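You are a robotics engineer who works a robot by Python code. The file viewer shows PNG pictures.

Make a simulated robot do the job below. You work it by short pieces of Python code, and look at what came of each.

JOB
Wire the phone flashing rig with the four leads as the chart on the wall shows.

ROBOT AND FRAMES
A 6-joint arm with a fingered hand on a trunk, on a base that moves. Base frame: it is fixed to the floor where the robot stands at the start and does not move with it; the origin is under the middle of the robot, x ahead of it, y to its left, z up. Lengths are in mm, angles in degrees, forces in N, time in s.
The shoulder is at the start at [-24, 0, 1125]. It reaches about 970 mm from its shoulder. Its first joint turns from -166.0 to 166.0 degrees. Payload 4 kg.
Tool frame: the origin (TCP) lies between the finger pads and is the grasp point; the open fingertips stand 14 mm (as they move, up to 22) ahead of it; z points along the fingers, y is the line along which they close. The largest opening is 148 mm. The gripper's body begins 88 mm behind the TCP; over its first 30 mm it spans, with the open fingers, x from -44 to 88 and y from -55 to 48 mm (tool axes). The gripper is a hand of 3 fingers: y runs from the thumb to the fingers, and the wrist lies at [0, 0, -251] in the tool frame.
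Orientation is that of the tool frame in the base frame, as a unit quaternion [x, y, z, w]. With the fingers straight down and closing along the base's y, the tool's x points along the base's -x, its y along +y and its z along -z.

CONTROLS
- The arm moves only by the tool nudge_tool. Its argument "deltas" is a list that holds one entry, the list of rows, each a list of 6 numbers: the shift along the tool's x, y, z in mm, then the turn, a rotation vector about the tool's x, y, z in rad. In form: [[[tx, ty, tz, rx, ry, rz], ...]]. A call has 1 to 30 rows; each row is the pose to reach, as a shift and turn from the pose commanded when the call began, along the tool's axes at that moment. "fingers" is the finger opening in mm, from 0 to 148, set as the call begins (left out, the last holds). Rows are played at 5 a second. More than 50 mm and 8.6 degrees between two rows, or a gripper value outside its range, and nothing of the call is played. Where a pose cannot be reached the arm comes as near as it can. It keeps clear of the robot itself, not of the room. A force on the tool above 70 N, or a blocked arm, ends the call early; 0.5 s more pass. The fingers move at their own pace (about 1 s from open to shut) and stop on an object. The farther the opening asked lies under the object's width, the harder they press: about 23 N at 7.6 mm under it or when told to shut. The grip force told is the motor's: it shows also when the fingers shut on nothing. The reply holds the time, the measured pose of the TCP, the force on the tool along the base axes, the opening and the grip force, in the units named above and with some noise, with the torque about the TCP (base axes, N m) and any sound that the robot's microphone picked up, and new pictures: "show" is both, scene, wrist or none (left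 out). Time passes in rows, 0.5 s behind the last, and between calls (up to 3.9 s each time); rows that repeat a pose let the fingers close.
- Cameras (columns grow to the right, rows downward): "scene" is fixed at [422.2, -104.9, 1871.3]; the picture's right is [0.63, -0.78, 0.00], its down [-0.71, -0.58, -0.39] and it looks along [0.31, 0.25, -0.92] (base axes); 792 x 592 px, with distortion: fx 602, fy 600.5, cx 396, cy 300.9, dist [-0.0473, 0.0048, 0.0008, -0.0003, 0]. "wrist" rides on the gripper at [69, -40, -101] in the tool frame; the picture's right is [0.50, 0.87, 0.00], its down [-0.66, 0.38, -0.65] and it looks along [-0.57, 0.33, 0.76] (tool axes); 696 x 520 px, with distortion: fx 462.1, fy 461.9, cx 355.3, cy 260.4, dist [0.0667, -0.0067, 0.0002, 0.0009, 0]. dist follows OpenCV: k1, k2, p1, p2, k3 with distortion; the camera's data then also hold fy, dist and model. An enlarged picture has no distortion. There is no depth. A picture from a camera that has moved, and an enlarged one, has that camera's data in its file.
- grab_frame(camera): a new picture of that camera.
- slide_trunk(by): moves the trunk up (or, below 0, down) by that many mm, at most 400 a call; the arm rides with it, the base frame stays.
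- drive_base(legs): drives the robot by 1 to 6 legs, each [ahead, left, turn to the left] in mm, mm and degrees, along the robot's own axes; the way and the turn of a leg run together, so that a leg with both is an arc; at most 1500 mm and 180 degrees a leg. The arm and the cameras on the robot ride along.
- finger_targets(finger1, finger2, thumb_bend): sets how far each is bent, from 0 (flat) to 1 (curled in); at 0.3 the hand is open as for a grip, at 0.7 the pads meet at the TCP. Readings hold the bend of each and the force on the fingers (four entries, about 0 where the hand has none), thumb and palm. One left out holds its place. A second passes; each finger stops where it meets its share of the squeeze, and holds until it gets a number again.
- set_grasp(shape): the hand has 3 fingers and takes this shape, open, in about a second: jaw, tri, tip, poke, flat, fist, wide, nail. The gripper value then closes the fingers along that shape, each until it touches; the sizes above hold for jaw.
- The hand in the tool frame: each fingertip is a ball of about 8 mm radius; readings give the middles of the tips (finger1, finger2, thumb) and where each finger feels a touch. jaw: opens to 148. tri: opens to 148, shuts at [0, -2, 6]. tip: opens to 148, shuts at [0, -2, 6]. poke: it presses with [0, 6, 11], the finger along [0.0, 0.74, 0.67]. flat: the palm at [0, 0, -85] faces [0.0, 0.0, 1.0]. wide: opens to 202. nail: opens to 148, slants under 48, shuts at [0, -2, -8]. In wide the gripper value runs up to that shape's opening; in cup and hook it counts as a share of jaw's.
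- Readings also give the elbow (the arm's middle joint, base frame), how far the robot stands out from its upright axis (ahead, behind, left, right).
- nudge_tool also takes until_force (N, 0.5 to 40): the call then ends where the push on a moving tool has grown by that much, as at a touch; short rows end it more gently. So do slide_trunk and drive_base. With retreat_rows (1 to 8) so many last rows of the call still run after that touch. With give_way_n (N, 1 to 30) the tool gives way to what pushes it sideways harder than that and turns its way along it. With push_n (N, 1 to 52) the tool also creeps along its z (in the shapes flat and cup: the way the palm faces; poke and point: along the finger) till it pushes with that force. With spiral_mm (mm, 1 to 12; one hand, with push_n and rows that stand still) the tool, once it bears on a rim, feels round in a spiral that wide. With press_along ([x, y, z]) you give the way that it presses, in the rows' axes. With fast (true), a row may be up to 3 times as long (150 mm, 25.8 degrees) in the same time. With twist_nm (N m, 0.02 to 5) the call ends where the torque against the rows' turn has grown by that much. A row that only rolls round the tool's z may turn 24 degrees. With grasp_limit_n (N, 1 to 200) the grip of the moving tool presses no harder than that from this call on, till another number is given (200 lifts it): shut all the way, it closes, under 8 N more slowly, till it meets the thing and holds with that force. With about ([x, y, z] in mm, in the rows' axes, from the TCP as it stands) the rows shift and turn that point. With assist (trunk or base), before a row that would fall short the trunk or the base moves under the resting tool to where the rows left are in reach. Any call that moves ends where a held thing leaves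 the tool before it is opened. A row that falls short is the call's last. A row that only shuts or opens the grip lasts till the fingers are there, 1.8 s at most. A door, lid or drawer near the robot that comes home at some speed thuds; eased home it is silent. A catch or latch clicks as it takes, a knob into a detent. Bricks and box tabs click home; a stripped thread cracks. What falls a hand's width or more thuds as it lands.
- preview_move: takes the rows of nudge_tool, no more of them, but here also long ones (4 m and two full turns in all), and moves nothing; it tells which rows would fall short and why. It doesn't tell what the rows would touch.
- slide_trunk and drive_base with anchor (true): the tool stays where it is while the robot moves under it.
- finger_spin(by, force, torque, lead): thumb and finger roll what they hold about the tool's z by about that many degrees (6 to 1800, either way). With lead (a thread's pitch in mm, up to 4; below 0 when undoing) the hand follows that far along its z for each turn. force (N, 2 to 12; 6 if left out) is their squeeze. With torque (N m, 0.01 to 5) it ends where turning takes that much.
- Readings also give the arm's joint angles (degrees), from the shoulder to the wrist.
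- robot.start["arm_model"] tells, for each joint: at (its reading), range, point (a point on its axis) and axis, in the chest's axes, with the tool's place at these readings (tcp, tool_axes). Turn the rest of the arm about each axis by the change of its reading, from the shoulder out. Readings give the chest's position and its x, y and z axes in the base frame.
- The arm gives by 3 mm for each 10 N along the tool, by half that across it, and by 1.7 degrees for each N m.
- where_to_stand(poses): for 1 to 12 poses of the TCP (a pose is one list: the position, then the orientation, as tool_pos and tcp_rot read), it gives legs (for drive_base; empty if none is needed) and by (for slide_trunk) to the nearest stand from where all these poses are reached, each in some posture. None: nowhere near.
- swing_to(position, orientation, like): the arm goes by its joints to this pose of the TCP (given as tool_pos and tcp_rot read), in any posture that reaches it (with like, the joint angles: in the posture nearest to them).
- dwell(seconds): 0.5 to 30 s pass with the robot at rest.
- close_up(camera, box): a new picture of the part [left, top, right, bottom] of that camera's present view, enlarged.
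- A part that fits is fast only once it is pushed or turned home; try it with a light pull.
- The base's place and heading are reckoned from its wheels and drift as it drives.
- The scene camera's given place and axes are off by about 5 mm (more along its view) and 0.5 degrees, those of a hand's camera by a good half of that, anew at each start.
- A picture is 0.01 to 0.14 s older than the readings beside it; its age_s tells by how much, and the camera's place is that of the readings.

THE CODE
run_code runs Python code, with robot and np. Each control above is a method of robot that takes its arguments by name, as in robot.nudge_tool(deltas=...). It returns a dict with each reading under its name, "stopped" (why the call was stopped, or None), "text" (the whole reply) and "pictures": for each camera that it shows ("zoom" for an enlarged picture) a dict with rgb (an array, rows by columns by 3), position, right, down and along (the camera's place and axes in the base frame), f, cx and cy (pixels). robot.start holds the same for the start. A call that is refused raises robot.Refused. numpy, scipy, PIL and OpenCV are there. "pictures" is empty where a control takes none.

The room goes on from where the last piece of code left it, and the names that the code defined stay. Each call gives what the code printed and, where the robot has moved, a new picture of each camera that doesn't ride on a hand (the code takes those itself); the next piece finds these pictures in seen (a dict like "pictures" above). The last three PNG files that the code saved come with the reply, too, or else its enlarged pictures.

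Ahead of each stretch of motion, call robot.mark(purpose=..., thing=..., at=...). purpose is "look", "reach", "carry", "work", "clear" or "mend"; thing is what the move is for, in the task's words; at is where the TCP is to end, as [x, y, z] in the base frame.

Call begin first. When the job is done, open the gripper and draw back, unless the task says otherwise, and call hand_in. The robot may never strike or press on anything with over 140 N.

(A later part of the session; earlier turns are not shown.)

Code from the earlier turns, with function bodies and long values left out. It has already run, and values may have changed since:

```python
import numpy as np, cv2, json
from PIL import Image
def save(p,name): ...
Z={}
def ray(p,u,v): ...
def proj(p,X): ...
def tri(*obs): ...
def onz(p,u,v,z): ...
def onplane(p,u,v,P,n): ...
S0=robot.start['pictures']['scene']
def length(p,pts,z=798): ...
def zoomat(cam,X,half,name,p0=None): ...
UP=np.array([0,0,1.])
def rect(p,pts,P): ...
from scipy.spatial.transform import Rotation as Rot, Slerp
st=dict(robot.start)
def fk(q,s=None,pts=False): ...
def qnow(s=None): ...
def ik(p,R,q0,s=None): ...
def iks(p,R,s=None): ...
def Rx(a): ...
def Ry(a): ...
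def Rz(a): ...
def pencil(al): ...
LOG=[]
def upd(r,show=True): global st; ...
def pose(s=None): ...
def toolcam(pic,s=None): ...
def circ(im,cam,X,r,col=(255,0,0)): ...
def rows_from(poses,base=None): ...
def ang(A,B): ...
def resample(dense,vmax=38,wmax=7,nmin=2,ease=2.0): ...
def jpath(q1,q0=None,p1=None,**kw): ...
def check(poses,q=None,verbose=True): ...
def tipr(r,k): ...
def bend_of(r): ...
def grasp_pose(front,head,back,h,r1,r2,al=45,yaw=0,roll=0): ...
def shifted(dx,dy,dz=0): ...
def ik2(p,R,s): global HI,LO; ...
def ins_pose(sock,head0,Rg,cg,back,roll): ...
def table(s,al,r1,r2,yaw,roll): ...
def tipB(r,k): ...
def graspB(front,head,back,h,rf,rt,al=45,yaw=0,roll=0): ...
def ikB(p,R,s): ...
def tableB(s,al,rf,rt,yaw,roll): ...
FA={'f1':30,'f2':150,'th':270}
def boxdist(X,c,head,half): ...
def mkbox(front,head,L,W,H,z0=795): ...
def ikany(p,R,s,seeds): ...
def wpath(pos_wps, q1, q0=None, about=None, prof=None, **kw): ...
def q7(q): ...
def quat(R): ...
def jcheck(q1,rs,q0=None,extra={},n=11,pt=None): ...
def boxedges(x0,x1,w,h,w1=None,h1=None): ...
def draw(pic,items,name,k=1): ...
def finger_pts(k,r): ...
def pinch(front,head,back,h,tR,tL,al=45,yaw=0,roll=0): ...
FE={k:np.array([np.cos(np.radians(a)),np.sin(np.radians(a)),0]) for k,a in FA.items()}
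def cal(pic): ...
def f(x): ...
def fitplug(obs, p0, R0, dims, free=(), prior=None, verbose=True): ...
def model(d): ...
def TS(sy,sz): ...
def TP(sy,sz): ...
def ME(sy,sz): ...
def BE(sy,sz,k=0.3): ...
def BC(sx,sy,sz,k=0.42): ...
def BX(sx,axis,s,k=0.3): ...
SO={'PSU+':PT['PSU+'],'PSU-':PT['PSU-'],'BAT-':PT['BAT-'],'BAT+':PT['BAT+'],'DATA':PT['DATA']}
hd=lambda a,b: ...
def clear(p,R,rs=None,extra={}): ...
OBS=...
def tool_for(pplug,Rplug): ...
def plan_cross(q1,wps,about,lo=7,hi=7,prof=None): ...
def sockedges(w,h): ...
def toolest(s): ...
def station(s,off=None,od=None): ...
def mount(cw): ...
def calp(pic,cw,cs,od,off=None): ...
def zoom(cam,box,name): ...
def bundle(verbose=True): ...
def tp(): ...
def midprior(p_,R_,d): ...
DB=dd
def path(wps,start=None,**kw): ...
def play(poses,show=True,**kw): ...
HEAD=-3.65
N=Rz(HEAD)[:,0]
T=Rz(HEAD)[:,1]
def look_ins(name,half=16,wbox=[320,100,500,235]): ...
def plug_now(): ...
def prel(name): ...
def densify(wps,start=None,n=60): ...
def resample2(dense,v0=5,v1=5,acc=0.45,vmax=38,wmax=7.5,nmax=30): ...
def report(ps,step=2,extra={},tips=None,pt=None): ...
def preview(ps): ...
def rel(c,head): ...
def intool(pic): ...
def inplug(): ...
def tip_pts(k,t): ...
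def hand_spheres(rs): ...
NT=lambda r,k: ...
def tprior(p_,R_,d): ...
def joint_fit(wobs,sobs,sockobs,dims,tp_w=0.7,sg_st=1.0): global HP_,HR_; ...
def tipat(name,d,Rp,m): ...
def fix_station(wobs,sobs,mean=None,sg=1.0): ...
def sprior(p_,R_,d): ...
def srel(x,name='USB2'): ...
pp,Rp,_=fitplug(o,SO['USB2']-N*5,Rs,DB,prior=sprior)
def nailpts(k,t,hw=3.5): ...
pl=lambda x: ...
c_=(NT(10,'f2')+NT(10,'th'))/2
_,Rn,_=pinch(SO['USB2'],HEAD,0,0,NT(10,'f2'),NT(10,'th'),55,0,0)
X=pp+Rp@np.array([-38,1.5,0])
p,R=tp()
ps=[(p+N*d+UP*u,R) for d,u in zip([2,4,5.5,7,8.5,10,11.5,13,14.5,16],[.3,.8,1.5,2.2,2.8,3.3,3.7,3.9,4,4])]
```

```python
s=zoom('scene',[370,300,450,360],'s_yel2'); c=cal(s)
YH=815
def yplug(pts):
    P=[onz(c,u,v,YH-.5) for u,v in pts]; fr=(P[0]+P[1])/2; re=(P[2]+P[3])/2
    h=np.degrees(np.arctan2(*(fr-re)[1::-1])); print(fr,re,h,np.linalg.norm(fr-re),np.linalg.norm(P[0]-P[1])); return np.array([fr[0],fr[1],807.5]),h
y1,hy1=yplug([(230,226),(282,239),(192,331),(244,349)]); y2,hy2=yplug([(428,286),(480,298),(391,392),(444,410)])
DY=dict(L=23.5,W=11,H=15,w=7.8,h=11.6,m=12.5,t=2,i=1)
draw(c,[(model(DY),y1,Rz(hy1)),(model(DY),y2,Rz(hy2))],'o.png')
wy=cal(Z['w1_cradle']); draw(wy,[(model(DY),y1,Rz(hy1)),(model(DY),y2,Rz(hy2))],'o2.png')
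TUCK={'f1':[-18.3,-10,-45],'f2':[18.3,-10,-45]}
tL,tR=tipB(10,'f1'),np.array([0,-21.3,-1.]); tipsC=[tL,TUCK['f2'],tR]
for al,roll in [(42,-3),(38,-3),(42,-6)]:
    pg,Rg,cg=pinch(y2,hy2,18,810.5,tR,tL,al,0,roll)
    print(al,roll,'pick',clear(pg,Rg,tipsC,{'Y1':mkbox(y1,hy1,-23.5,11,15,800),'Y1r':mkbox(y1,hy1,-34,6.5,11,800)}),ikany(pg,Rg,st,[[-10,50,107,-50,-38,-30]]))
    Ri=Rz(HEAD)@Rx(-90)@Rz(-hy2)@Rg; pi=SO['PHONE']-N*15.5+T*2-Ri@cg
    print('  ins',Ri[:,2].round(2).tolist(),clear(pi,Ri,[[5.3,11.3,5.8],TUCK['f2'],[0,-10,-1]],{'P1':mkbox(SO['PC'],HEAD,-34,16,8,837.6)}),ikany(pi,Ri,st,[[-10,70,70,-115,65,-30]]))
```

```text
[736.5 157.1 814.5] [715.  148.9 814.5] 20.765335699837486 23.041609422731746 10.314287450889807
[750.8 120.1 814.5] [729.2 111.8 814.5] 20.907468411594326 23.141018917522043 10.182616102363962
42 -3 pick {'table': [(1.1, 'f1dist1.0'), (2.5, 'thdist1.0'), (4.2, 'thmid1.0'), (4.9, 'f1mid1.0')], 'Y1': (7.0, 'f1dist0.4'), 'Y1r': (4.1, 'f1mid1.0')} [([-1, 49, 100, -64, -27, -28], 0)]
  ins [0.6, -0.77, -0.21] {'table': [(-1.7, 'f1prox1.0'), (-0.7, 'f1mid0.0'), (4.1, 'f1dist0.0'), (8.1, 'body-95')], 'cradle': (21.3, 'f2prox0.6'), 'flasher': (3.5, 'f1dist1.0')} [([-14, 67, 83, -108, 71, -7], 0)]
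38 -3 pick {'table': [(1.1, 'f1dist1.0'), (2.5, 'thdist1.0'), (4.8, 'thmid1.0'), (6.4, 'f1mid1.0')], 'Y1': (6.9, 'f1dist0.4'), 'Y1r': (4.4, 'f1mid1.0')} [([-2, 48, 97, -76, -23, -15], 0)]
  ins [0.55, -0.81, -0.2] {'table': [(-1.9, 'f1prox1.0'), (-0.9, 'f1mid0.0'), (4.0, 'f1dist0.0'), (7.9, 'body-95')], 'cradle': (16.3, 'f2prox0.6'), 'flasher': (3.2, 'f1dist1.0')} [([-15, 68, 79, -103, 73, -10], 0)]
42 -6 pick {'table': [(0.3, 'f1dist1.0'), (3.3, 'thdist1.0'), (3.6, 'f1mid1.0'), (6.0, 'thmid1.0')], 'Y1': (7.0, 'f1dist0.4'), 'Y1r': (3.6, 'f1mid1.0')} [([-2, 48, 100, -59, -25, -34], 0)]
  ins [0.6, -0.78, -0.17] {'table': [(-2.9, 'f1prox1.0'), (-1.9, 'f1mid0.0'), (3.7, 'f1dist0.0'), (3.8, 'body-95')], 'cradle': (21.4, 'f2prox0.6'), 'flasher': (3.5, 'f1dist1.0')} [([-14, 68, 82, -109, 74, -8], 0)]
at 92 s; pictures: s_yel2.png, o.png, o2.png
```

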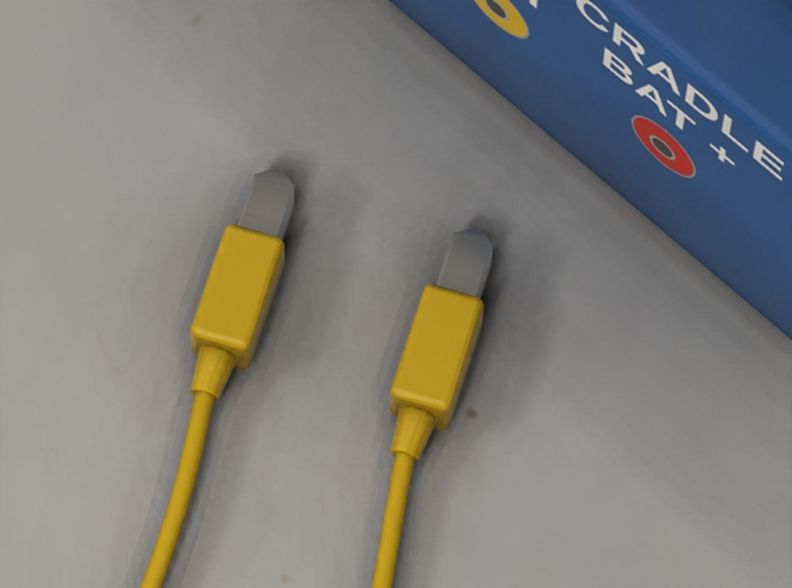

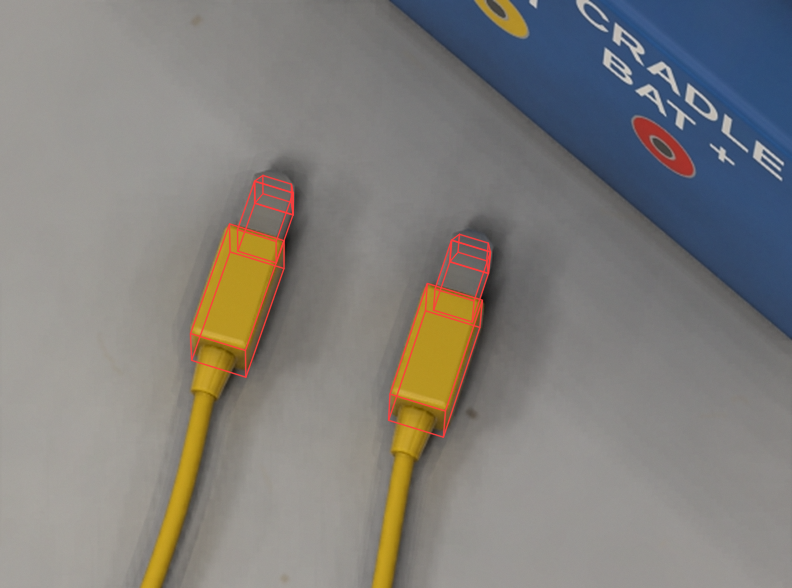

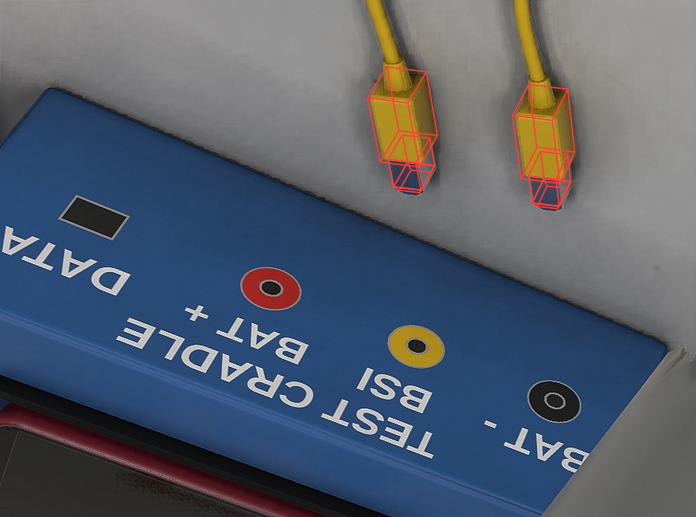

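```python
print(OBS); print(DY,DB,TUCK,FE)
print({k:v for k,v in st.items() if k not in('pictures','text')})
r=robot.grab_frame(camera='scene'); save(r['pictures']['scene'],'s.png')
z=zoomat('scene',np.array([660,120,805]),95,'z1',cal(S0))
```

```text
{'psu': (array([886.2, 290.8, 875.5]), -3.7, array([85. , 67.5, 75.5])), 'cradle': (array([872.3, 112.4, 844. ]), -3.7, array([82.5, 93.5, 44. ])), 'flasher': (array([860.5, -71.4, 844. ]), -3.7, array([82.5, 74.5, 44. ])), 'comp': (array([ 856.9, -242.7,  844. ]), -3.7, array([90., 80., 44.])), 'knob': (array([792.3, 253. , 908. ]), -3.7, array([ 7.5, 14. , 14. ]))}
{'L': 23.5, 'W': 11, 'H': 15, 'w': 7.8, 'h': 11.6, 'm': 12.5, 't': 2, 'i': 1} {'L': np.float64(23.164100118962732), 'W': np.float64(7.741927901480098), 'H': np.float64(16.2575391323314), 'w': np.float64(4.124754801097662), 'h': np.float64(12.255568818736453), 'm': np.float64(8.75003576569939), 't': np.float64(1.955849544674052), 'i': np.float64(0.9163475332786059)} {'f1': [-18.3, -10, -45], 'f2': [18.3, -10, -45]} {'f1': array([0.9, 0.5, 0. ]), 'f2': array([-0.9,  0.5,  0. ]), 'th': array([-0., -1.,  0.])}
{'stopped': None, 'time': 91.8, 'tool_pos': [744.8, -236.8, 840.9], 'tcp_rot': [0.865, 0.203, 0.44, 0.135], 'ft_force': [-11.2, 1.9, 0.0], 'wrist_torque': [-0.02, -0.03, -0.02], 'gripper_width': 4.7, 'finger_force': 0.0, 'shape': 'nail', 'bend': [0.74, 0.73, 0.63], 'finger forces': [0.0, 5.3, 0.0, 0.1, 6.3, 0.0], 'fingertips': [[9.0, 4.2, -9.5], [-8.8, 4.7, -8.2], [-0.4, -10.0, -7.4]], 'touch': [None, [-2.8, 4.0, -3.0], [1.2, -4.8, -4.7]], 'joint angles': [25.8, 50.9, 0.0, 100.7, 146.2, 37.0, -102.3], 'elbow': [402.5, -136.8, 1293.0], "joints allow a turn about the tool's z of": [270.0, -70.0], 'trunk travel left (down, up)': [-275.0, 42.0], 'robot x, y, heading':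 [121.0, 0.2, 0.2], 'stands out': [644.0, 279.0, 347.0, 295.0], 'chest position': [62.8, -0.3, 1129.3], 'chest axes': [[0.9914, 0.0015, -0.1312], [-0.0016, 1.0, -0.0001], [0.1312, 0.0003, 0.9914]], 'heard': 'snap'}
at 92 s; pictures: s.png, z1.png
```

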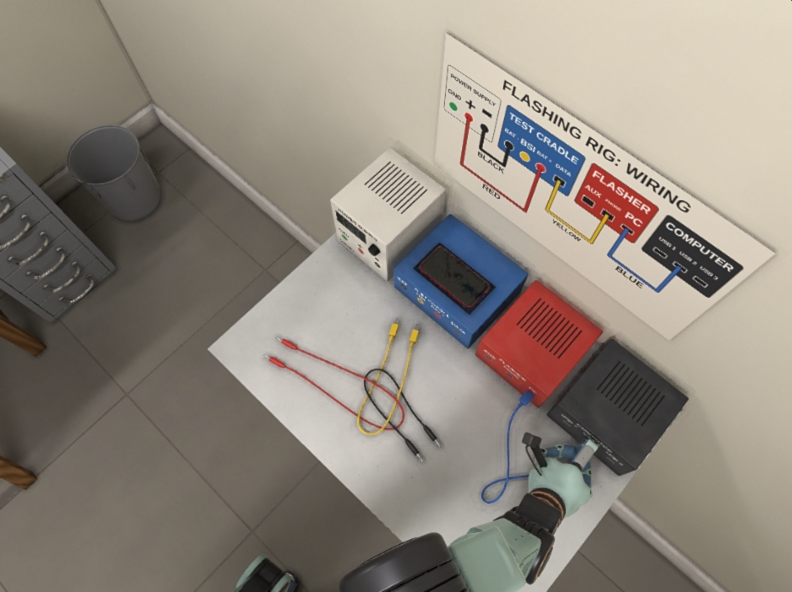

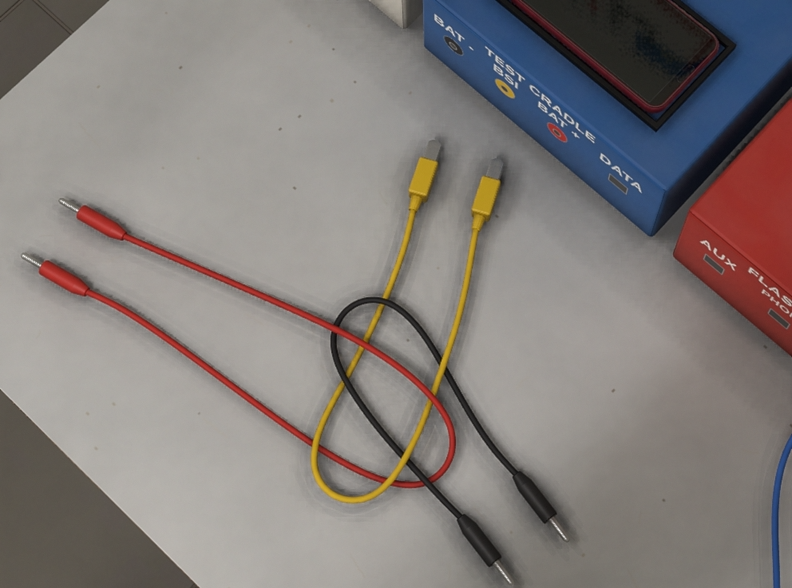

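```python
sB=[s for s in LOG if abs(s['time']-32.4)<.05][0]
pB,RB=station(sB); print('blue insertion tool axes in panel frame\n',(Rz(-HEAD)@RB).round(2),sB['joint angles'])
print('tips rel socket',[(Rz(-HEAD)@(pB+RB@np.array(t)-SO['PC'])).round(1).tolist() for t in sB['fingertips']])
print('touch',[(Rz(-HEAD)@(pB+RB@np.array(t)-SO['PC'])).round(1).tolist() for t in sB['touch'] if t])
print(clear(pB,RB,sB['fingertips']))
sP=[s for s in LOG if abs(s['time']-20.9)<.05][0]
pP,RP=station(sP); print(RP.round(2),sP['joint angles'],clear(pP,RP,sP['fingertips']))
print([(pP+RP@np.array(t)).round(1).tolist() for t in sP['fingertips']])
tR=np.array([0,-21.3,-1]); tL=tipB(10,'f1')
Rins=Rz(HEAD)@Rx(-90)
closed=[[6.5,12.5,5.8],TUCK['f2'],[0,-9.3,-0.7]]
for al in(40,44):
  for roll in(-3,0,4):
    p,R,c=pinch(y2,hy2,17,810.5,tR,tL,al=al,roll=roll)
    opened=[tL,TUCK['f2'],tR]
    ex={'Y1':mkbox(y1,hy1,-34,11,15,800)}
    q,e=ik(p,R,np.array([-1,49,100,-64,-27,-28.]))
    cc=clear(p,R,opened,ex)
    hp=R.T@(np.array(y2)-p); hr=R.T@Rz(hy2)
    Ri=Rins@hr.T; pi=SO['PHONE']-Ri@hp
    q2,e2=ik(pi,Ri,np.array([-14,67,83,-108,71,-7.]))
    print(al,roll,q.round(0),round(e),cc,'\n    ins',q2.round(0),round(e2),clear(pi,Ri,closed),(Rz(-HEAD)@Ri)[:,2].round(2))
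```

```text
blue insertion tool axes in panel frame
 [[ 0.8  0.   0.6]
 [-0.6 -0.3  0.8]
 [ 0.2 -1.  -0.2]] [29.8, 71.3, 0.0, 70.2, 96.2, 77.3, 22.0]
tips rel socket [[-54.8, -27.2, 20.0], [-12.9, 0.0, -8.4], [-13.2, -4.1, 11.4]]
touch [[-13.3, -0.6, -3.6], [-13.2, -0.4, 4.5]]
{'table': [(11.4, 'f2prox1.0'), (12.4, 'f2mid0.0'), (16.3, 'f2dist0.0'), (17.6, 'body-95')], 'flasher': (3.9, 'f2dist1.0'), 'comp': (4.5, 'f1prox1.0')}
[[ 0.8 -0.5  0.4]
 [-0.2 -0.8 -0.6]
 [ 0.6  0.4 -0.7]] [6.2, 45.9, 0.0, 110.1, 66.3, -33.7, 34.5] {'table': [(2.9, 'thmid1.0'), (3.0, 'f2dist1.0'), (3.8, 'thdist0.8'), (6.7, 'f2mid1.0')]}
[[620.1, -154.9, 833.3], [640.7, -203.3, 811.7], [650.7, -186.1, 812.5]]
40 -3 [ -2.  49.  98. -70. -25. -22.] 0 {'table': [(1.1, 'f1dist1.0'), (2.5, 'thdist1.0'), (4.5, 'thmid1.0'), (5.7, 'f1mid1.0')], 'Y1': (1.0, 'f1mid1.0')} 
    ins [ -14.   67.   81. -106.   72.   -8.] 0 {'table': [(-2.6, 'f1prox1.0'), (-1.6, 'f1mid0.0'), (2.8, 'f1dist0.0'), (8.0, 'body-95')], 'cradle': (19.7, 'f2prox0.6'), 'flasher': (5.6, 'f1dist1.0')} [ 0.6 -0.8 -0.2]
40 0 [ -1.  49.  97. -74. -27. -17.] 0 {'table': [(1.8, 'f1dist1.0'), (1.8, 'thdist1.0'), (2.7, 'thmid1.0'), (6.9, 'f1mid1.0')], 'Y1': (1.4, 'f1mid1.0')} 
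    ins [ -14.   66.   82. -105.   70.   -7.] 0 {'table': [(-1.2, 'f1prox1.0'), (-0.2, 'f1mid0.0'), (3.3, 'f1dist0.0'), (12.5, 'body-95')], 'cradle': (19.7, 'f2prox0.6'), 'flasher': (5.6, 'f1dist1.0')} [ 0.6 -0.7 -0.2]
40 4 [  1.  50.  96. -78. -31. -11.] 0 {'table': [(0.2, 'thmid1.0'), (0.8, 'thdist1.0'), (2.8, 'f1dist1.0'), (8.6, 'f1mid1.0')], 'Y1': (2.3, 'f1mid1.0')} 
    ins [ -14.   64.   84. -105.   66.   -4.] 0 {'table': [(0.7, 'f1prox1.0'), (1.7, 'f1mid0.0'), (4.1, 'f1dist0.0'), (18.6, 'body-95')], 'cradle': (19.8, 'f2prox0.6'), 'flasher': (5.6, 'f1dist1.0')} [ 0.6 -0.7 -0.3]
44 -3 [ -1.  49. 100. -60. -29. -33.] 0 {'table': [(1.1, 'f1dist1.0'), (2.5, 'thdist1.0'), (3.8, 'thmid1.0'), (4.1, 'f1mid1.0')], 'Y1': (1.2, 'f1mid1.0')} 
    ins [ -14.   66.   85. -111.   71.   -5.] 0 {'table': [(-2.4, 'f1prox1.0'), (-1.4, 'f1mid0.0'), (2.9, 'f1dist0.0'), (8.2, 'body-95')], 'cradle': (24.1, 'f2prox0.8'), 'flasher': (5.9, 'f1dist1.0')} [ 0.7 -0.7 -0.2]
44 0 [ -0.  50. 100. -64. -31. -28.] 0 {'table': [(1.8, 'f1dist1.0'), (1.8, 'thdist1.0'), (2.0, 'thmid1.0'), (5.4, 'f1mid1.0')], 'Y1': (1.4, 'f1mid1.0')} 
    ins [ -14.   65.   86. -111.   69.   -3.] 0 {'table': [(-1.2, 'f1prox1.0'), (-0.2, 'f1mid0.0'), (3.3, 'f1dist0.0'), (12.5, 'body-95')], 'cradle': (24.0, 'f2prox0.8'), 'flasher': (5.9, 'f1dist1.0')} [ 0.7 -0.7 -0.2]
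44 4 [  1.  51.  98. -69. -34. -22.] 0 {'table': [(-0.4, 'thmid1.0'), (0.7, 'thdist0.0'), (2.8, 'f1dist1.0'), (5.1, 'cam')], 'Y1': (2.0, 'f1mid1.0')} 
    ins [ -13.   63.   88. -110.   65.   -1.] 0 {'table': [(0.5, 'f1prox1.0'), (1.5, 'f1mid0.0'), (4.0, 'f1dist0.0'), (18.2, 'body-95')], 'cradle': (24.1, 'f2prox0.8'), 'flasher': (5.9, 'f1dist1.0')} [ 0.7 -0.7 -0.3]
at 92 s; pictures: none, as the robot has not moved
```

```python
pk,Rk,ck=pinch(y2,hy2,17,810.5,tR,tL,al=40,roll=0)
hov=pk+np.array([0,0,26.])-Rz(hy2)@np.array([4,0,0])
qh,e=ik(hov,Rk,np.array([-1,49,97,-74,-27,-17.])); print(qh.round(0),e,'cam at pick',(pk+Rk@np.array([69,-40,-101])).round(0))
p0,R0=tp()
f0=fk(qnow())[0]; print('fk err',(f0-p0).round(1))
wps=[p0-N*16+UP*2,p0-N*32+UP*28+T*3,np.array([690,-150,905]),np.array([700,20,900]),hov+np.array([-8,-12,26])]
prof=lambda s: float(np.interp(s,[0,.13,.25,.8,.95,1],[0,0,.1,.92,1,1]))
dense,Q=wpath(wps,qh,prof=prof)
ps=resample2(dense,v0=6,v1=6,acc=0.5,vmax=40,wmax=7.8)
opn=[NT(20,'f1'),NT(20,'f2'),NT(20,'th')]
print(len(ps)); report(ps,2,tips=opn); preview(ps)
```

```text
[ -1.  46. 100. -77. -27. -14.] 4.573265189704926e-06 cam at pick [638.  39. 840.]
fk err [0.1 0.5 0.5]
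28
0 [ 737. -236.  842.] [  26.   50.  102.  146.   37. -102.] 0 (25.1, 'f2mid1.0') {'comp': (10.0, 'f1mid1.0')}
2 [ 716. -233.  862.] [  27.   46.  107.  146.   37. -102.] 0 (45.2, 'f2mid1.0') {}
4 [ 699. -207.  890.] [ 27.  40. 109. 126.  31. -94.] 0 (73.9, 'thmid1.0') {}
6 [ 692. -177.  901.] [ 25.  36. 108. 106.  25. -86.] 0 (85.3, 'thmid1.0') {}
8 [ 690. -150.  905.] [ 21.  34. 107.  87.  20. -79.] 0 (89.2, 'thmid1.0') {}
10 [ 690. -124.  905.] [ 17.  33. 106.  69.  15. -72.] 0 (89.5, 'thmid1.0') {}
12 [691. -96. 904.] [ 12.  32. 107.  51.  10. -64.] 0 (89.8, 'thmid1.0') {}
14 [693. -66. 904.] [  7.  31. 109.  32.   4. -57.] 0 (90.0, 'thmid1.0') {}
16 [695. -35. 903.] [  3.  31. 111.  12.  -1. -49.] 0 (89.8, 'thmid1.0') {}
18 [698.  -3. 901.] [  1.  31. 113.  -8.  -7. -41.] 0 (89.0, 'thmid1.0') {}
20 [701.  29. 899.] [  0.  32. 114. -31. -14. -32.] 0 (86.8, 'thmid1.0') {}
22 [708.  61. 892.] [  1.  35. 112. -53. -20. -23.] 0 (79.6, 'thmid1.0') {}
24 [723. 105. 872.] [ -0.  41. 105. -71. -25. -16.] 0 (58.8, 'thmid1.0') {}
26 [730. 117. 851.] [ -0.  44. 100. -77. -27. -14.] 0 (37.9, 'thmid1.0') {}
27 [732. 119. 844.] [ -1.  46. 100. -77. -27. -14.] 0 (30.7, 'thmid1.0') {}
28 every row is in reach
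at 92 s; pictures: scene
```

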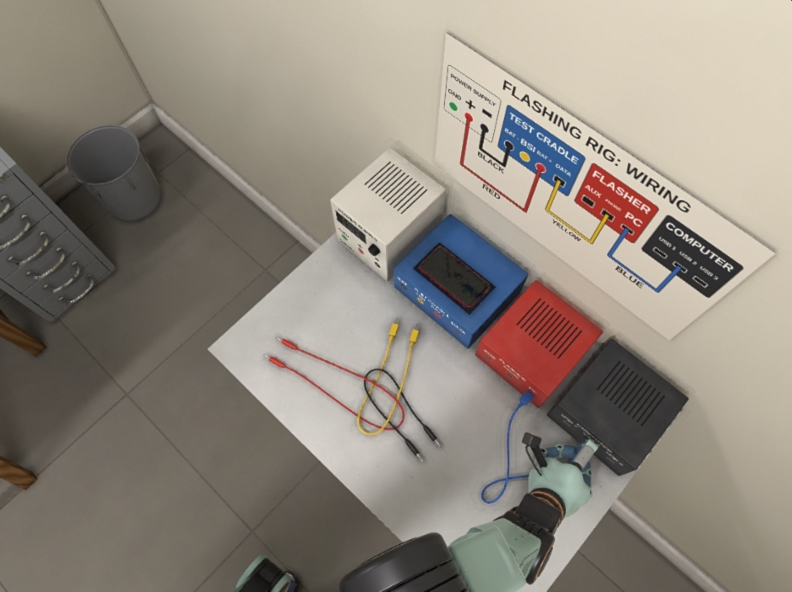

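```python
robot.mark(purpose='reach',thing='yellow lead, right plug',at=[float(x) for x in hov])
r=play(ps,fingers=26)
if not r['stopped']:
    r=upd(robot.finger_targets(finger2=1.0))
w=robot.grab_frame(camera='wrist')['pictures']['wrist']; save(w,'w.png')
```

```text
t 97.9 pos [737.1, 118.3, 845.4] F [0.7, 0.6, -0.2] M [-0.01, 0.01, 0.02] stopped None
  q [-0.5, 45.8, 0.0, 98.7, -78.0, -27.4, -12.5] bend [0.68, 0.68, 0.56] tips [[17.4, 11.0, -7.3], [-18.4, 11.1, -8.2], [0.2, -21.0, -8.6]] ff [0.1, 0.0, 0.1, 0.1, 0.1, 0.0] w 27.1
   {"joints allow a turn about the tool's z of": [180.0, -160.0]}
t 99.2 pos [737.2, 118.5, 845.7] F [0.2, -0.6, -0.2] M [-0.01, 0.02, -0.02] stopped None
  q [-0.5, 45.7, 0.0, 98.8, -77.8, -27.3, -12.8] bend [0.68, 0.92, 0.56] tips [[17.4, 11.0, -7.3], [9.6, -6.6, -34.9], [0.2, -21.0, -8.6]] ff [0.1, 0.0, 0.0, 0.0, 0.0, 0.1] w 21.5
   {'mean force': [0.29, -0.05, -0.03]}
at 99 s; pictures: scene, w.png
```

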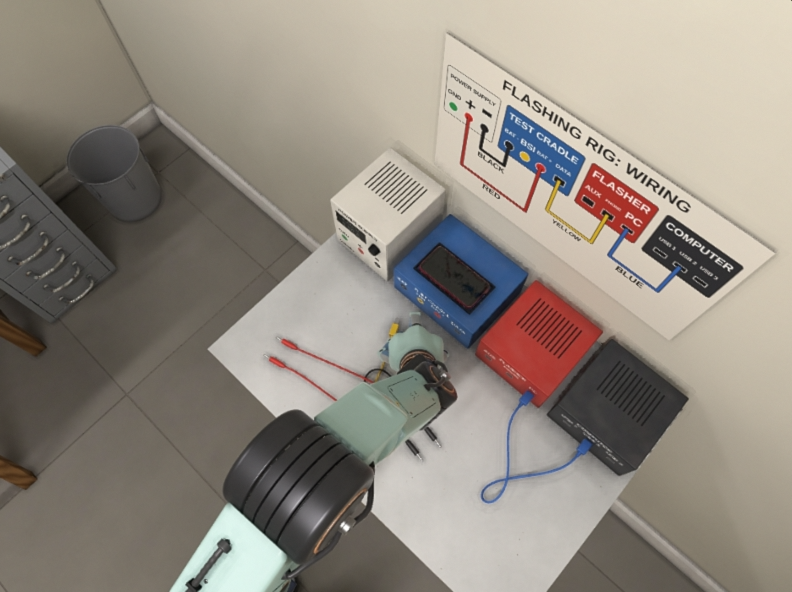

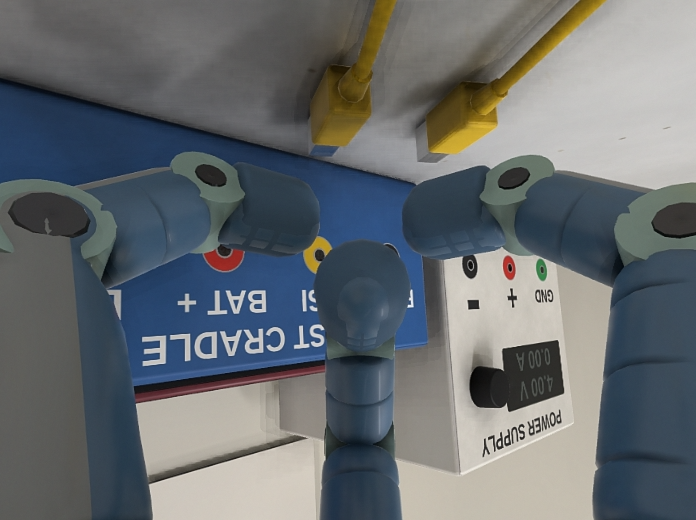

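```python
r=upd(robot.finger_targets(finger2=1.0,finger1=0.68,thumb_bend=0.595))
w=zoom('wrist',[280,30,470,172],'wy')
cw=cal(w)
MY=model(DY)
draw(cw,[(MY,np.array(y2),Rz(hy2)),(MY,np.array(y1),Rz(hy1))],'o.png')
w2=zoom('wrist',[390,50,540,180],'wy1'); 
print(w['rgb'].shape)
```

```text
t 100.5 pos [737.2, 118.5, 845.7] F [-1.2, 0.0, 0.5] M [0.0, 0.0, 0.0] stopped None
  q [-0.5, 45.7, 0.0, 98.8, -77.8, -27.3, -12.8] bend [0.73, 1.0, 0.6] tips [[4.0, 3.1, 0.1], [18.6, -9.6, -45.0], [-0.3, -19.4, -1.9]] ff [0.1, 0.0, 0.0, 0.0, 0.1, 0.0] w 7.7
   {'mean force': [-0.22, 0.25, -0.06]}
(517, 696, 3)
at 100 s; pictures: scene, wy.png, o.png, wy1.png
```

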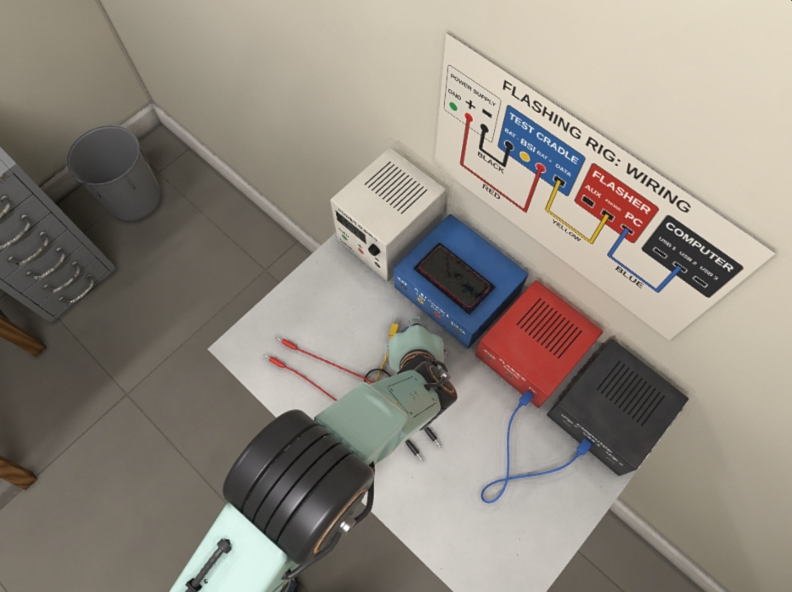

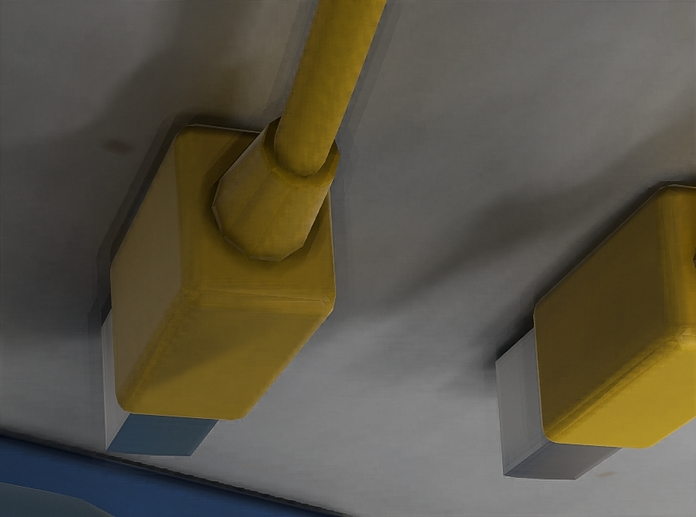

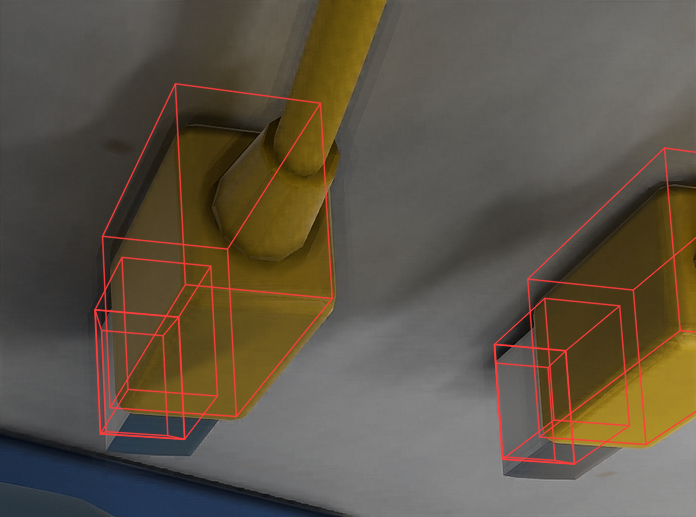

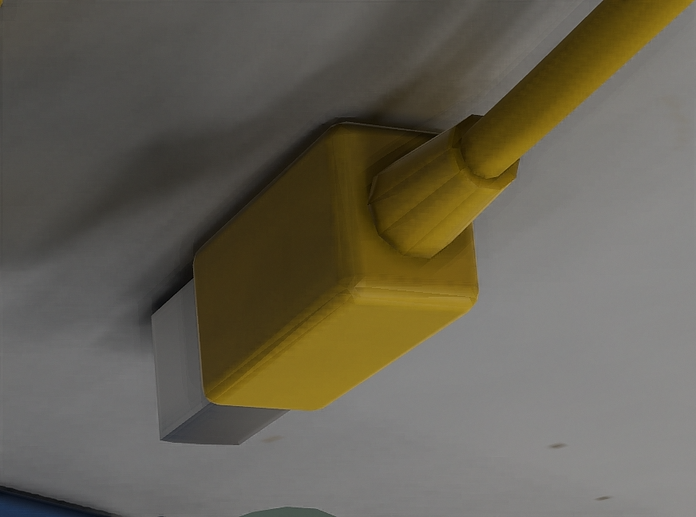

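```python
r=robot.grab_frame(camera='wrist'); save(r['pictures']['wrist'],'w.png'); print({k:v for k,v in r.items() if k not in('pictures','text')}); print(r['text'][:600])
for s in LOG[34:]:
    print(s['time'],s['tool_pos'],s['shape'],s['bend'],s['fingertips'],s['finger forces'][:5],s['ft_force'],s.get('heard',''))
```

```text
{'stopped': None, 'taken': ''}
taken
52.1 [623.9, -231.4, 850.1] fingers [0.92, 0.68, 0.52] [[-9.8, -6.6, -34.9], [-18.4, 11.9, -7.9], [-0.5, -27.1, -8.0]] [0.0, 0.0, 0.1, 0.0, 0.0] [0.5, 0.0, 0.8] 
53.5 [622.9, -240.3, 827.9] fingers [1.0, 0.68, 0.51] [[-18.5, -10.0, -45.9], [-18.4, 11.9, -7.9], [-0.5, -27.1, -8.0]] [0.0, 0.0, 0.0, 0.1, 0.0] [0.3, 0.2, -0.6] 
54.4 [623.0, -240.2, 828.2] fingers [1.0, 0.68, 0.55] [[-18.5, -10.0, -45.9], [-18.4, 11.9, -7.9], [0.4, -26.8, -2.2]] [0.0, 0.1, 0.0, 0.1, 0.0] [-0.2, -0.4, -0.3] 
56.4 [624.2, -239.0, 823.9] nail [0.7, 0.69, 0.57] [[16.0, 9.4, -7.7], [-18.0, 9.7, -8.7], [0.0, -18.7, -7.6]] [0.1, 0.0, 0.1, 0.0, 0.1] [-0.5, 0.3, -0.4] 
58.7 [626.6, -237.9, 812.4] nail [0.68, 0.68, 0.56] [[18.4, 9.7, -8.3], [-17.8, 11.1, -7.9], [0.4, -20.9, -8.5]] [0.0, 0.0, 0.0, 0.1, 1.0] [0.1, -0.6, 0.9] 
61.0 [626.2, -237.4, 810.0] nail [0.75, 0.73, 0.59] [[7.4, 4.0, -11.9], [-7.5, 10.7, -10.8], [0.7, -15.6, -8.4]] [0.0, 6.8, 0.0, 0.1, 6.9] [-0.5, -0.2, 3.2] 
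63.4 [625.8, -237.8, 820.6] nail [0.68, 0.68, 0.56] [[17.5, 10.5, -7.6], [-19.3, 11.8, -8.6], [-0.1, -21.6, -7.7]] [0.0, 0.0, 0.1, 0.0, 0.0] [0.1, 0.0, 0.2] 
65.5 [627.3, -238.6, 808.5] nail [0.68, 0.68, 0.57] [[17.5, 10.5, -7.6], [-18.5, 11.2, -8.7], [-0.8, -21.4, -7.7]] [0.1, 0.8, 0.1, 0.0, 0.0] [-0.2, 0.0, 0.7] 
67.8 [627.2, -238.5, 806.4] nail [0.76, 0.71, 0.59] [[6.4, 3.6, -11.6], [-11.3, 10.0, -8.5], [0.0, -16.3, -7.5]] [0.0, 10.6, 0.0, 0.0, 10.1] [-0.1, -0.5, 3.6] 
69.8 [627.3, -238.5, 846.0] nail [0.76, 0.71, 0.59] [[6.2, 2.9, -14.0], [-14.0, 7.6, -7.5], [-0.1, -15.9, -6.6]] [0.1, 9.7, 0.1, 0.0, 9.8] [-0.6, 0.3, 0.5] 
70.8 [627.4, -238.4, 845.9] fingers [0.88, 0.71, 0.59] [[-7.7, -5.5, -26.7], [-14.0, 7.6, -7.5], [-0.1, -15.9, -6.6]] [0.0, 8.6, 0.1, 0.0, 8.6] [-0.2, -0.6, 0.2] 
74.0 [727.8, -234.2, 846.7] fingers [0.89, 0.71, 0.59] [[-8.4, -5.0, -28.9], [-14.0, 7.6, -7.5], [-0.1, -15.9, -6.6]] [0.0, 8.5, 0.0, 0.0, 8.6] [-0.1, -0.4, -1.4] 
74.9 [727.8, -234.0, 846.3] fingers [0.99, 0.71, 0.59] [[-16.9, -9.5, -43.8], [-14.0, 7.6, -7.5], [-0.1, -15.9, -6.6]] [0.0, 8.6, 0.0, 0.0, 8.5] [-1.3, 0.3, -0.4] 
76.0 [746.6, -235.5, 843.1] fingers [1.0, 0.71, 0.59] [[-18.3, -9.8, -44.8], [-14.0, 7.6, -7.5], [-0.1, -15.9, -6.6]] [0.0, 8.5, 0.0, 0.0, 8.6] [-0.4, 1.5, -0.1] 
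78.2 [753.9, -236.8, 844.0] fingers [1.0, 0.7, 0.59] [[-18.3, -9.8, -44.8], [-14.9, 8.0, -6.6], [-0.1, -15.9, -6.6]] [0.0, 8.6, 0.0, 0.0, 8.9] [0.0, 0.1, 1.9] 
80.4 [761.8, -236.5, 847.3] fingers [1.0, 0.7, 0.59] [[-18.3, -9.8, -44.8], [-16.3, 6.9, -7.7], [-0.1, -15.9, -6.6]] [0.0, 8.5, 0.1, 0.1, 9.2] [-4.8, 0.5, 0.6] 
81.7 [762.0, -237.5, 849.0] fingers [1.0, 0.7, 0.59] [[-18.3, -9.8, -44.8], [-16.3, 6.9, -7.7], [0.5, -17.2, -6.5]] [0.0, 2.6, 0.0, 0.0, 2.6] [-2.4, 0.1, -0.8] 
83.0 [758.4, -238.3, 847.0] fingers [1.0, 0.7, 0.58] [[-18.3, -9.8, -44.8], [-14.5, 8.1, -6.9], [0.5, -17.2, -6.5]] [0.1, 1.5, 0.1, 0.0, 1.9] [1.8, 0.3, 0.5] 
84.3 [751.0, -237.6, 848.1] fingers [1.0, 0.7, 0.58] [[-18.3, -9.8, -44.8], [-14.5, 8.1, -6.9], [0.5, -17.2, -6.5]] [0.1, 1.5, 0.0, 0.0, 1.6] [1.7, 0.6, -0.1] 
85.6 [743.3, -235.4, 845.0] fingers [1.0, 0.71, 0.59] [[-18.3, -9.8, -44.8], [-15.0, 6.4, -7.9], [0.1, -16.5, -7.4]] [0.0, 0.0, 0.0, 0.1, 0.1] [0.6, -0.1, 0.0] 
86.5 [739.5, -235.3, 845.0] fingers [1.0, 0.71, 0.59] [[-18.3, -9.8, -44.8], [-15.0, 6.4, -7.9], [0.1, -16.5, -7.4]] [0.0, 0.0, 0.0, 0.0, 0.0] [-0.4, -0.5, 0.2] 
88.0 [733.7, -235.3, 837.6] fingers [1.0, 0.71, 0.59] [[-18.3, -9.8, -44.8], [-15.0, 6.4, -7.9], [0.1, -16.5, -7.4]] [0.1, 0.0, 0.0, 0.1, 0.0] [0.6, -0.5, -0.6] 
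89.4 [733.8, -235.4, 837.6] nail [0.74, 0.73, 0.62] [[7.8, 5.4, -7.7], [-8.8, 4.7, -8.2], [-0.4, -10.0, -7.4]] [0.1, 0.1, 0.0, 0.1, 0.1] [1.2, 0.5, 0.8] 
91.8 [744.8, -236.8, 840.9] nail [0.74, 0.73, 0.63] [[9.0, 4.2, -9.5], [-8.8, 4.7, -8.2], [-0.4, -10.0, -7.4]] [0.0, 5.3, 0.0, 0.1, 6.3] [-11.2, 1.9, 0.0] snap
97.9 [737.1, 118.3, 845.4] nail [0.68, 0.68, 0.56] [[17.4, 11.0, -7.3], [-18.4, 11.1, -8.2], [0.2, -21.0, -8.6]] [0.1, 0.0, 0.1, 0.1, 0.1] [0.7, 0.6, -0.2] 
99.2 [737.2, 118.5, 845.7] fingers [0.68, 0.92, 0.56] [[17.4, 11.0, -7.3], [9.6, -6.6, -34.9], [0.2, -21.0, -8.6]] [0.1, 0.0, 0.0, 0.0, 0.0] [0.2, -0.6, -0.2] 
100.5 [737.2, 118.5, 845.7] fingers [0.73, 1.0, 0.6] [[4.0, 3.1, 0.1], [18.6, -9.6, -45.0], [-0.3, -19.4, -1.9]] [0.1, 0.0, 0.0, 0.0, 0.1] [-1.2, 0.0, 0.5]
at 100 s; pictures: w.png
```

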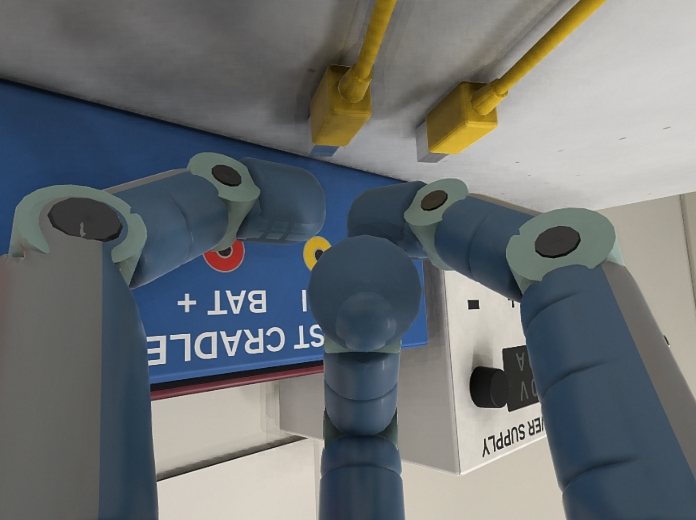

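```python
wp=r['pictures']['wrist']; wt=intool(wp)
for X in([4,3.1,0.1],[11.3,6.5,6],[-0.3,-19.4,-1.9],[18.6,-9.6,-45]): 
    print(X,proj(wt,X).round(0), 'r px',(8*462/((np.array(X)-wt['position'])@wt['along'])).round(0))
w=zoom('wrist',[290,45,390,170],'wy'); print(w['rgb'].shape)
im=w['rgb'].astype(float); im=np.clip((im/255)**0.6*300,0,255).astype(np.uint8); Image.fromarray(im).save('wy_b.png')
print([k for k in Z])
```

```text
[4, 3.1, 0.1] [376. 228.] r px 29.0
[11.3, 6.5, 6] [399. 201.] r px 29.0
[-0.3, -19.4, -1.9] [294. 209.] r px 31.0
[18.6, -9.6, -45] [368. 296.] r px 46.0
(517, 696, 3)
['cross', 'fronts2', 'fronts1', 'w_psu', 'w_yel', 'w_red', 's_red', 's_yel', 's_blue', 's_black', 'leads', 's_data', 's_pc', 's_usb2', 'w_yel2', 's_blue2', 's_hand', 's_thumb', 'w_thumb', 'w_f1', 'w_th', 'w_tips', 'w1_cradle', 'w1_red', 'w2_blue', 's2_blue', 'w3_blue', 'w4_blue', 's3_blue', 'w5', 'Wc', 'w6', 's4', 'w7', 'w_pc1', 's_pc1', 's4old', 'w_pl1', 's5', 'wi', 'si', 's6', 's7', 's_yel2', 'z1', 'wy', 'wy1']
at 100 s; pictures: wy.png, wy_b.png
```

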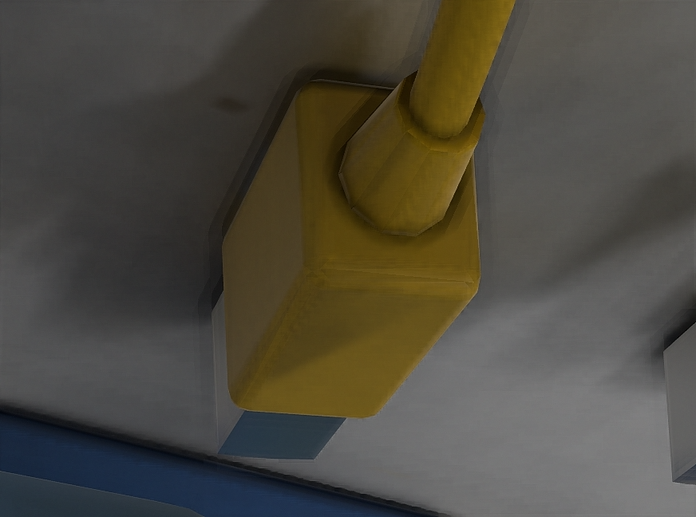

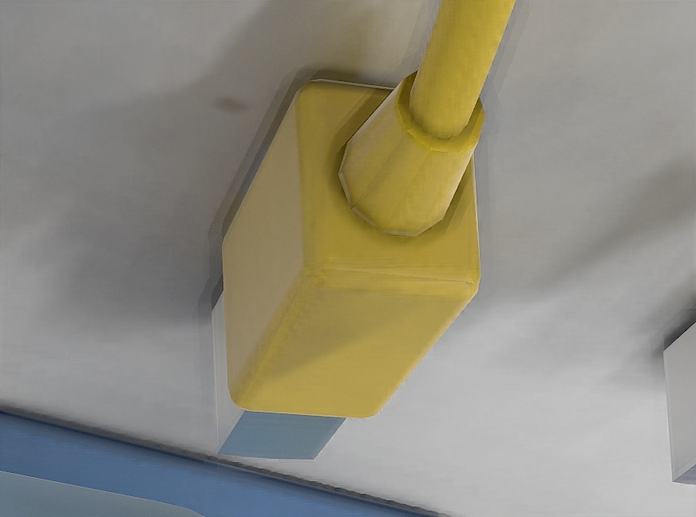

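```python
wy=Z['wy']; cw=cal(wy)
def LN(a,b): return lambda d:(a(d),b(d))
obs=[(cw,'ln',BE(-1,-1),(290,102),.15),(cw,'ln',BE(-1,-1),(228,228),.15),
(cw,'ln',BX(1,'z',-1),(223.5,260),.15),(cw,'ln',BX(1,'z',-1),(229,385),.15),
(cw,'ln',BX(1,'y',1),(250,411.5),.15),(cw,'ln',BX(1,'y',1),(365,418),.15),
(cw,'ln',BE(1,1),(385,405),.15),(cw,'ln',BE(1,1),(470,301),.15),
(cw,'ln',BX(-1,'z',1),(480,275),.15),(cw,'ln',BX(-1,'z',1),(475,170),.15),
(cw,'ln',BX(-1,'y',-1),(320,80),.15),(cw,'ln',BX(-1,'y',-1),(390,88),.15),
(cw,'ln',ME(1,1),(345,419),.15),(cw,'ln',ME(1,1),(320,452),.15),(cw,'ln',ME(-1,1),(244,411),.15),(cw,'ln',ME(-1,1),(221,449),.15),
(cw,'ln',ME(-1,-1),(222,292),.15),(cw,'pt',TS(-1,-1),(212,312),.2),(cw,'pt',TS(-1,1),(218,453),.3),(cw,'ln',LN(TP(1,1),TP(-1,1)),(300,459),.2)]
def pri(p,R,d):
    e=Rot.from_matrix(R).as_euler('ZYX',degrees=True)
    return [(p[2]-800-d['H']/2)/0.7,e[1]/0.7,e[2]/0.7,(p[0]-y2[0])/1.5,(p[1]-y2[1])/1.5]
D0=dict(DY); D0.update(H=14,W=11.5,m=13)
pY,RY,dY=fitplug(obs,np.array(y2),Rz(hy2),D0,free=('L','W','H','w','h','m'),prior=pri)
draw(cw,[(model(dY),pY,RY)],'o.png')
r=upd(robot.dwell(seconds=0.5))
```

```text
res [-0.3  0.  -0.1 -0.2  0.7 -0.1 -0.4 -0.5 -0.2 -0.7  0.5  0.1  0.2 -0.1
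  0.5 -0.  -0.  -0.3  0.1 -0.2  0.5 -0.8  0.1  0.3 -0.3  0.1  0.3  0.1
  1.7 -0.1  0.2  1.1  1.3] 
sd [0.8 0.6 0.4 0.4 0.6 0.5 0.5 0.2 0.2 0.2 0.2 0.5] 
p [752.4 121.9 808. ] yaw,pitch,roll [21.  -0.1  0.1] {'L': 23.59, 'W': 11.8, 'H': 13.72, 'w': 7.88, 'h': 11.85, 'm': 13.09}
t 101.0 pos [737.2, 118.5, 845.7] F [0.5, 0.2, -0.2] M [0.0, 0.03, 0.02] stopped None
  q [-0.5, 45.7, 0.0, 98.8, -77.8, -27.3, -12.8] bend [0.69, 1.0, 0.6] tips [[9.0, 6.0, 4.9], [18.6, -9.6, -45.0], [-0.3, -19.4, -1.9]] ff [0.1, 0.1, 0.0, 0.0, 0.0, 0.0] w 12.7
   {'mean force': [-0.27, -0.07, 0.33]}
at 101 s; pictures: scene, o.png
```

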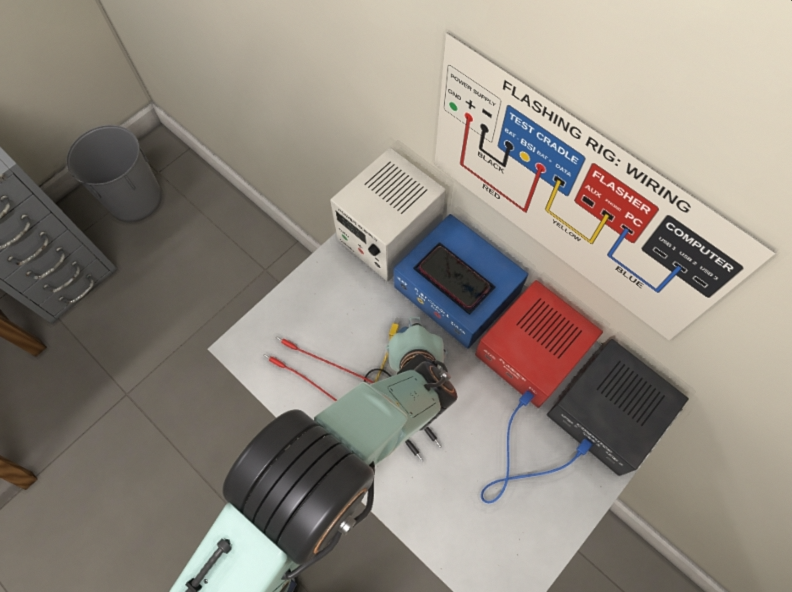

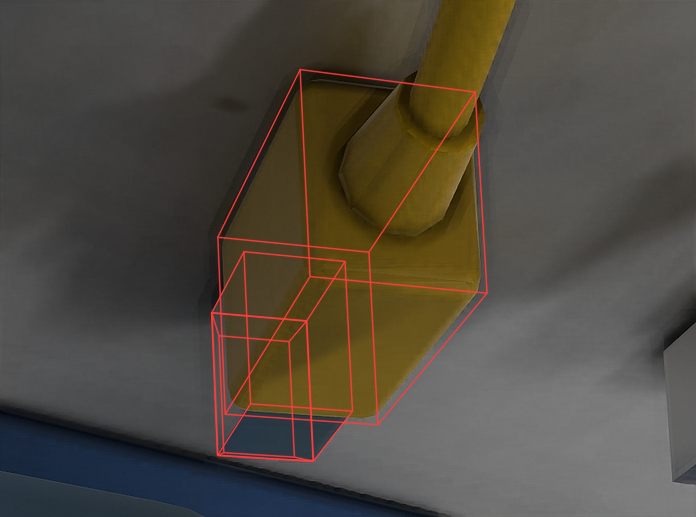

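```python
DY=dY; DY={k:float(v) for k,v in DY.items()}
r=upd(robot.finger_targets(finger1=0.675,thumb_bend=0.57))
hy=Rot.from_matrix(RY).as_euler('ZYX',degrees=True)[0]
tL=np.array(st['fingertips'][0]); tR=np.array(st['fingertips'][2]); print(np.linalg.norm(tL-tR))
pk,Rk,ck=pinch(pY,hy,16.5,809.5,tR,tL,al=40,roll=0)
ex={'Y1':mkbox(np.array(y1)+[1.5,1.5,0],hy1,-34,12,14,800)}
print(pk,ang(Rk,tp()[1]),clear(pk,Rk,None,ex))
print('tips now rel plug',rel(pY,hy))
for k,i in(('f1',0),('th',2)):
    P=tip_pts(k,st['fingertips'][i]); print(k,[(Rz(-hy)@(pk+Rk@x-pY)).round(1).tolist() for x in P[1:]],'nail',[(Rz(-hy)@(pk+Rk@x-pY)).round(1).tolist() for x in nailpts(k,st['fingertips'][i])])
```

```text
t 101.8 pos [737.2, 118.5, 845.7] F [-0.1, 0.5, 0.3] M [0.03, 0.01, 0.0] stopped None
  q [-0.5, 45.7, 0.0, 98.8, -77.8, -27.3, -12.8] bend [0.67, 1.0, 0.58] tips [[11.4, 7.2, 6.2], [18.6, -9.6, -45.0], [0.1, -23.5, -0.8]] ff [0.0, 0.0, 0.0, 0.0, 0.0, 0.0] w 18.6
   {'mean force': [-0.23, -0.05, -0.13]}
33.454147724908495
[738.8 122.  817.7] 2.925621312408113 {'table': [(0.8, 'f1dist1.0'), (0.8, 'thdist1.0'), (2.3, 'thmid1.0'), (6.3, 'f1mid1.0')], 'Y1': (-2.4, 'f1mid1.0')}
tips now rel plug [[-19.6, 14.0, 29.5], [-58.7, -11.9, 57.0], [-17.9, -19.4, 29.3]]
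f1 [[-66.1, 31.6, 27.1], [-37.9, 27.1, 8.4], [-16.5, 16.7, 1.5]] nail [[-7.9, 19.4, -2.7], [-11.4, 15.0, -6.9]]
th [[-48.1, -55.9, 21.6], [-27.4, -36.7, 4.3], [-16.5, -16.7, 1.5]] nail [[-13.2, -11.0, -5.9], [-7.9, -13.3, -2.1]]
at 102 s; pictures: scene
```

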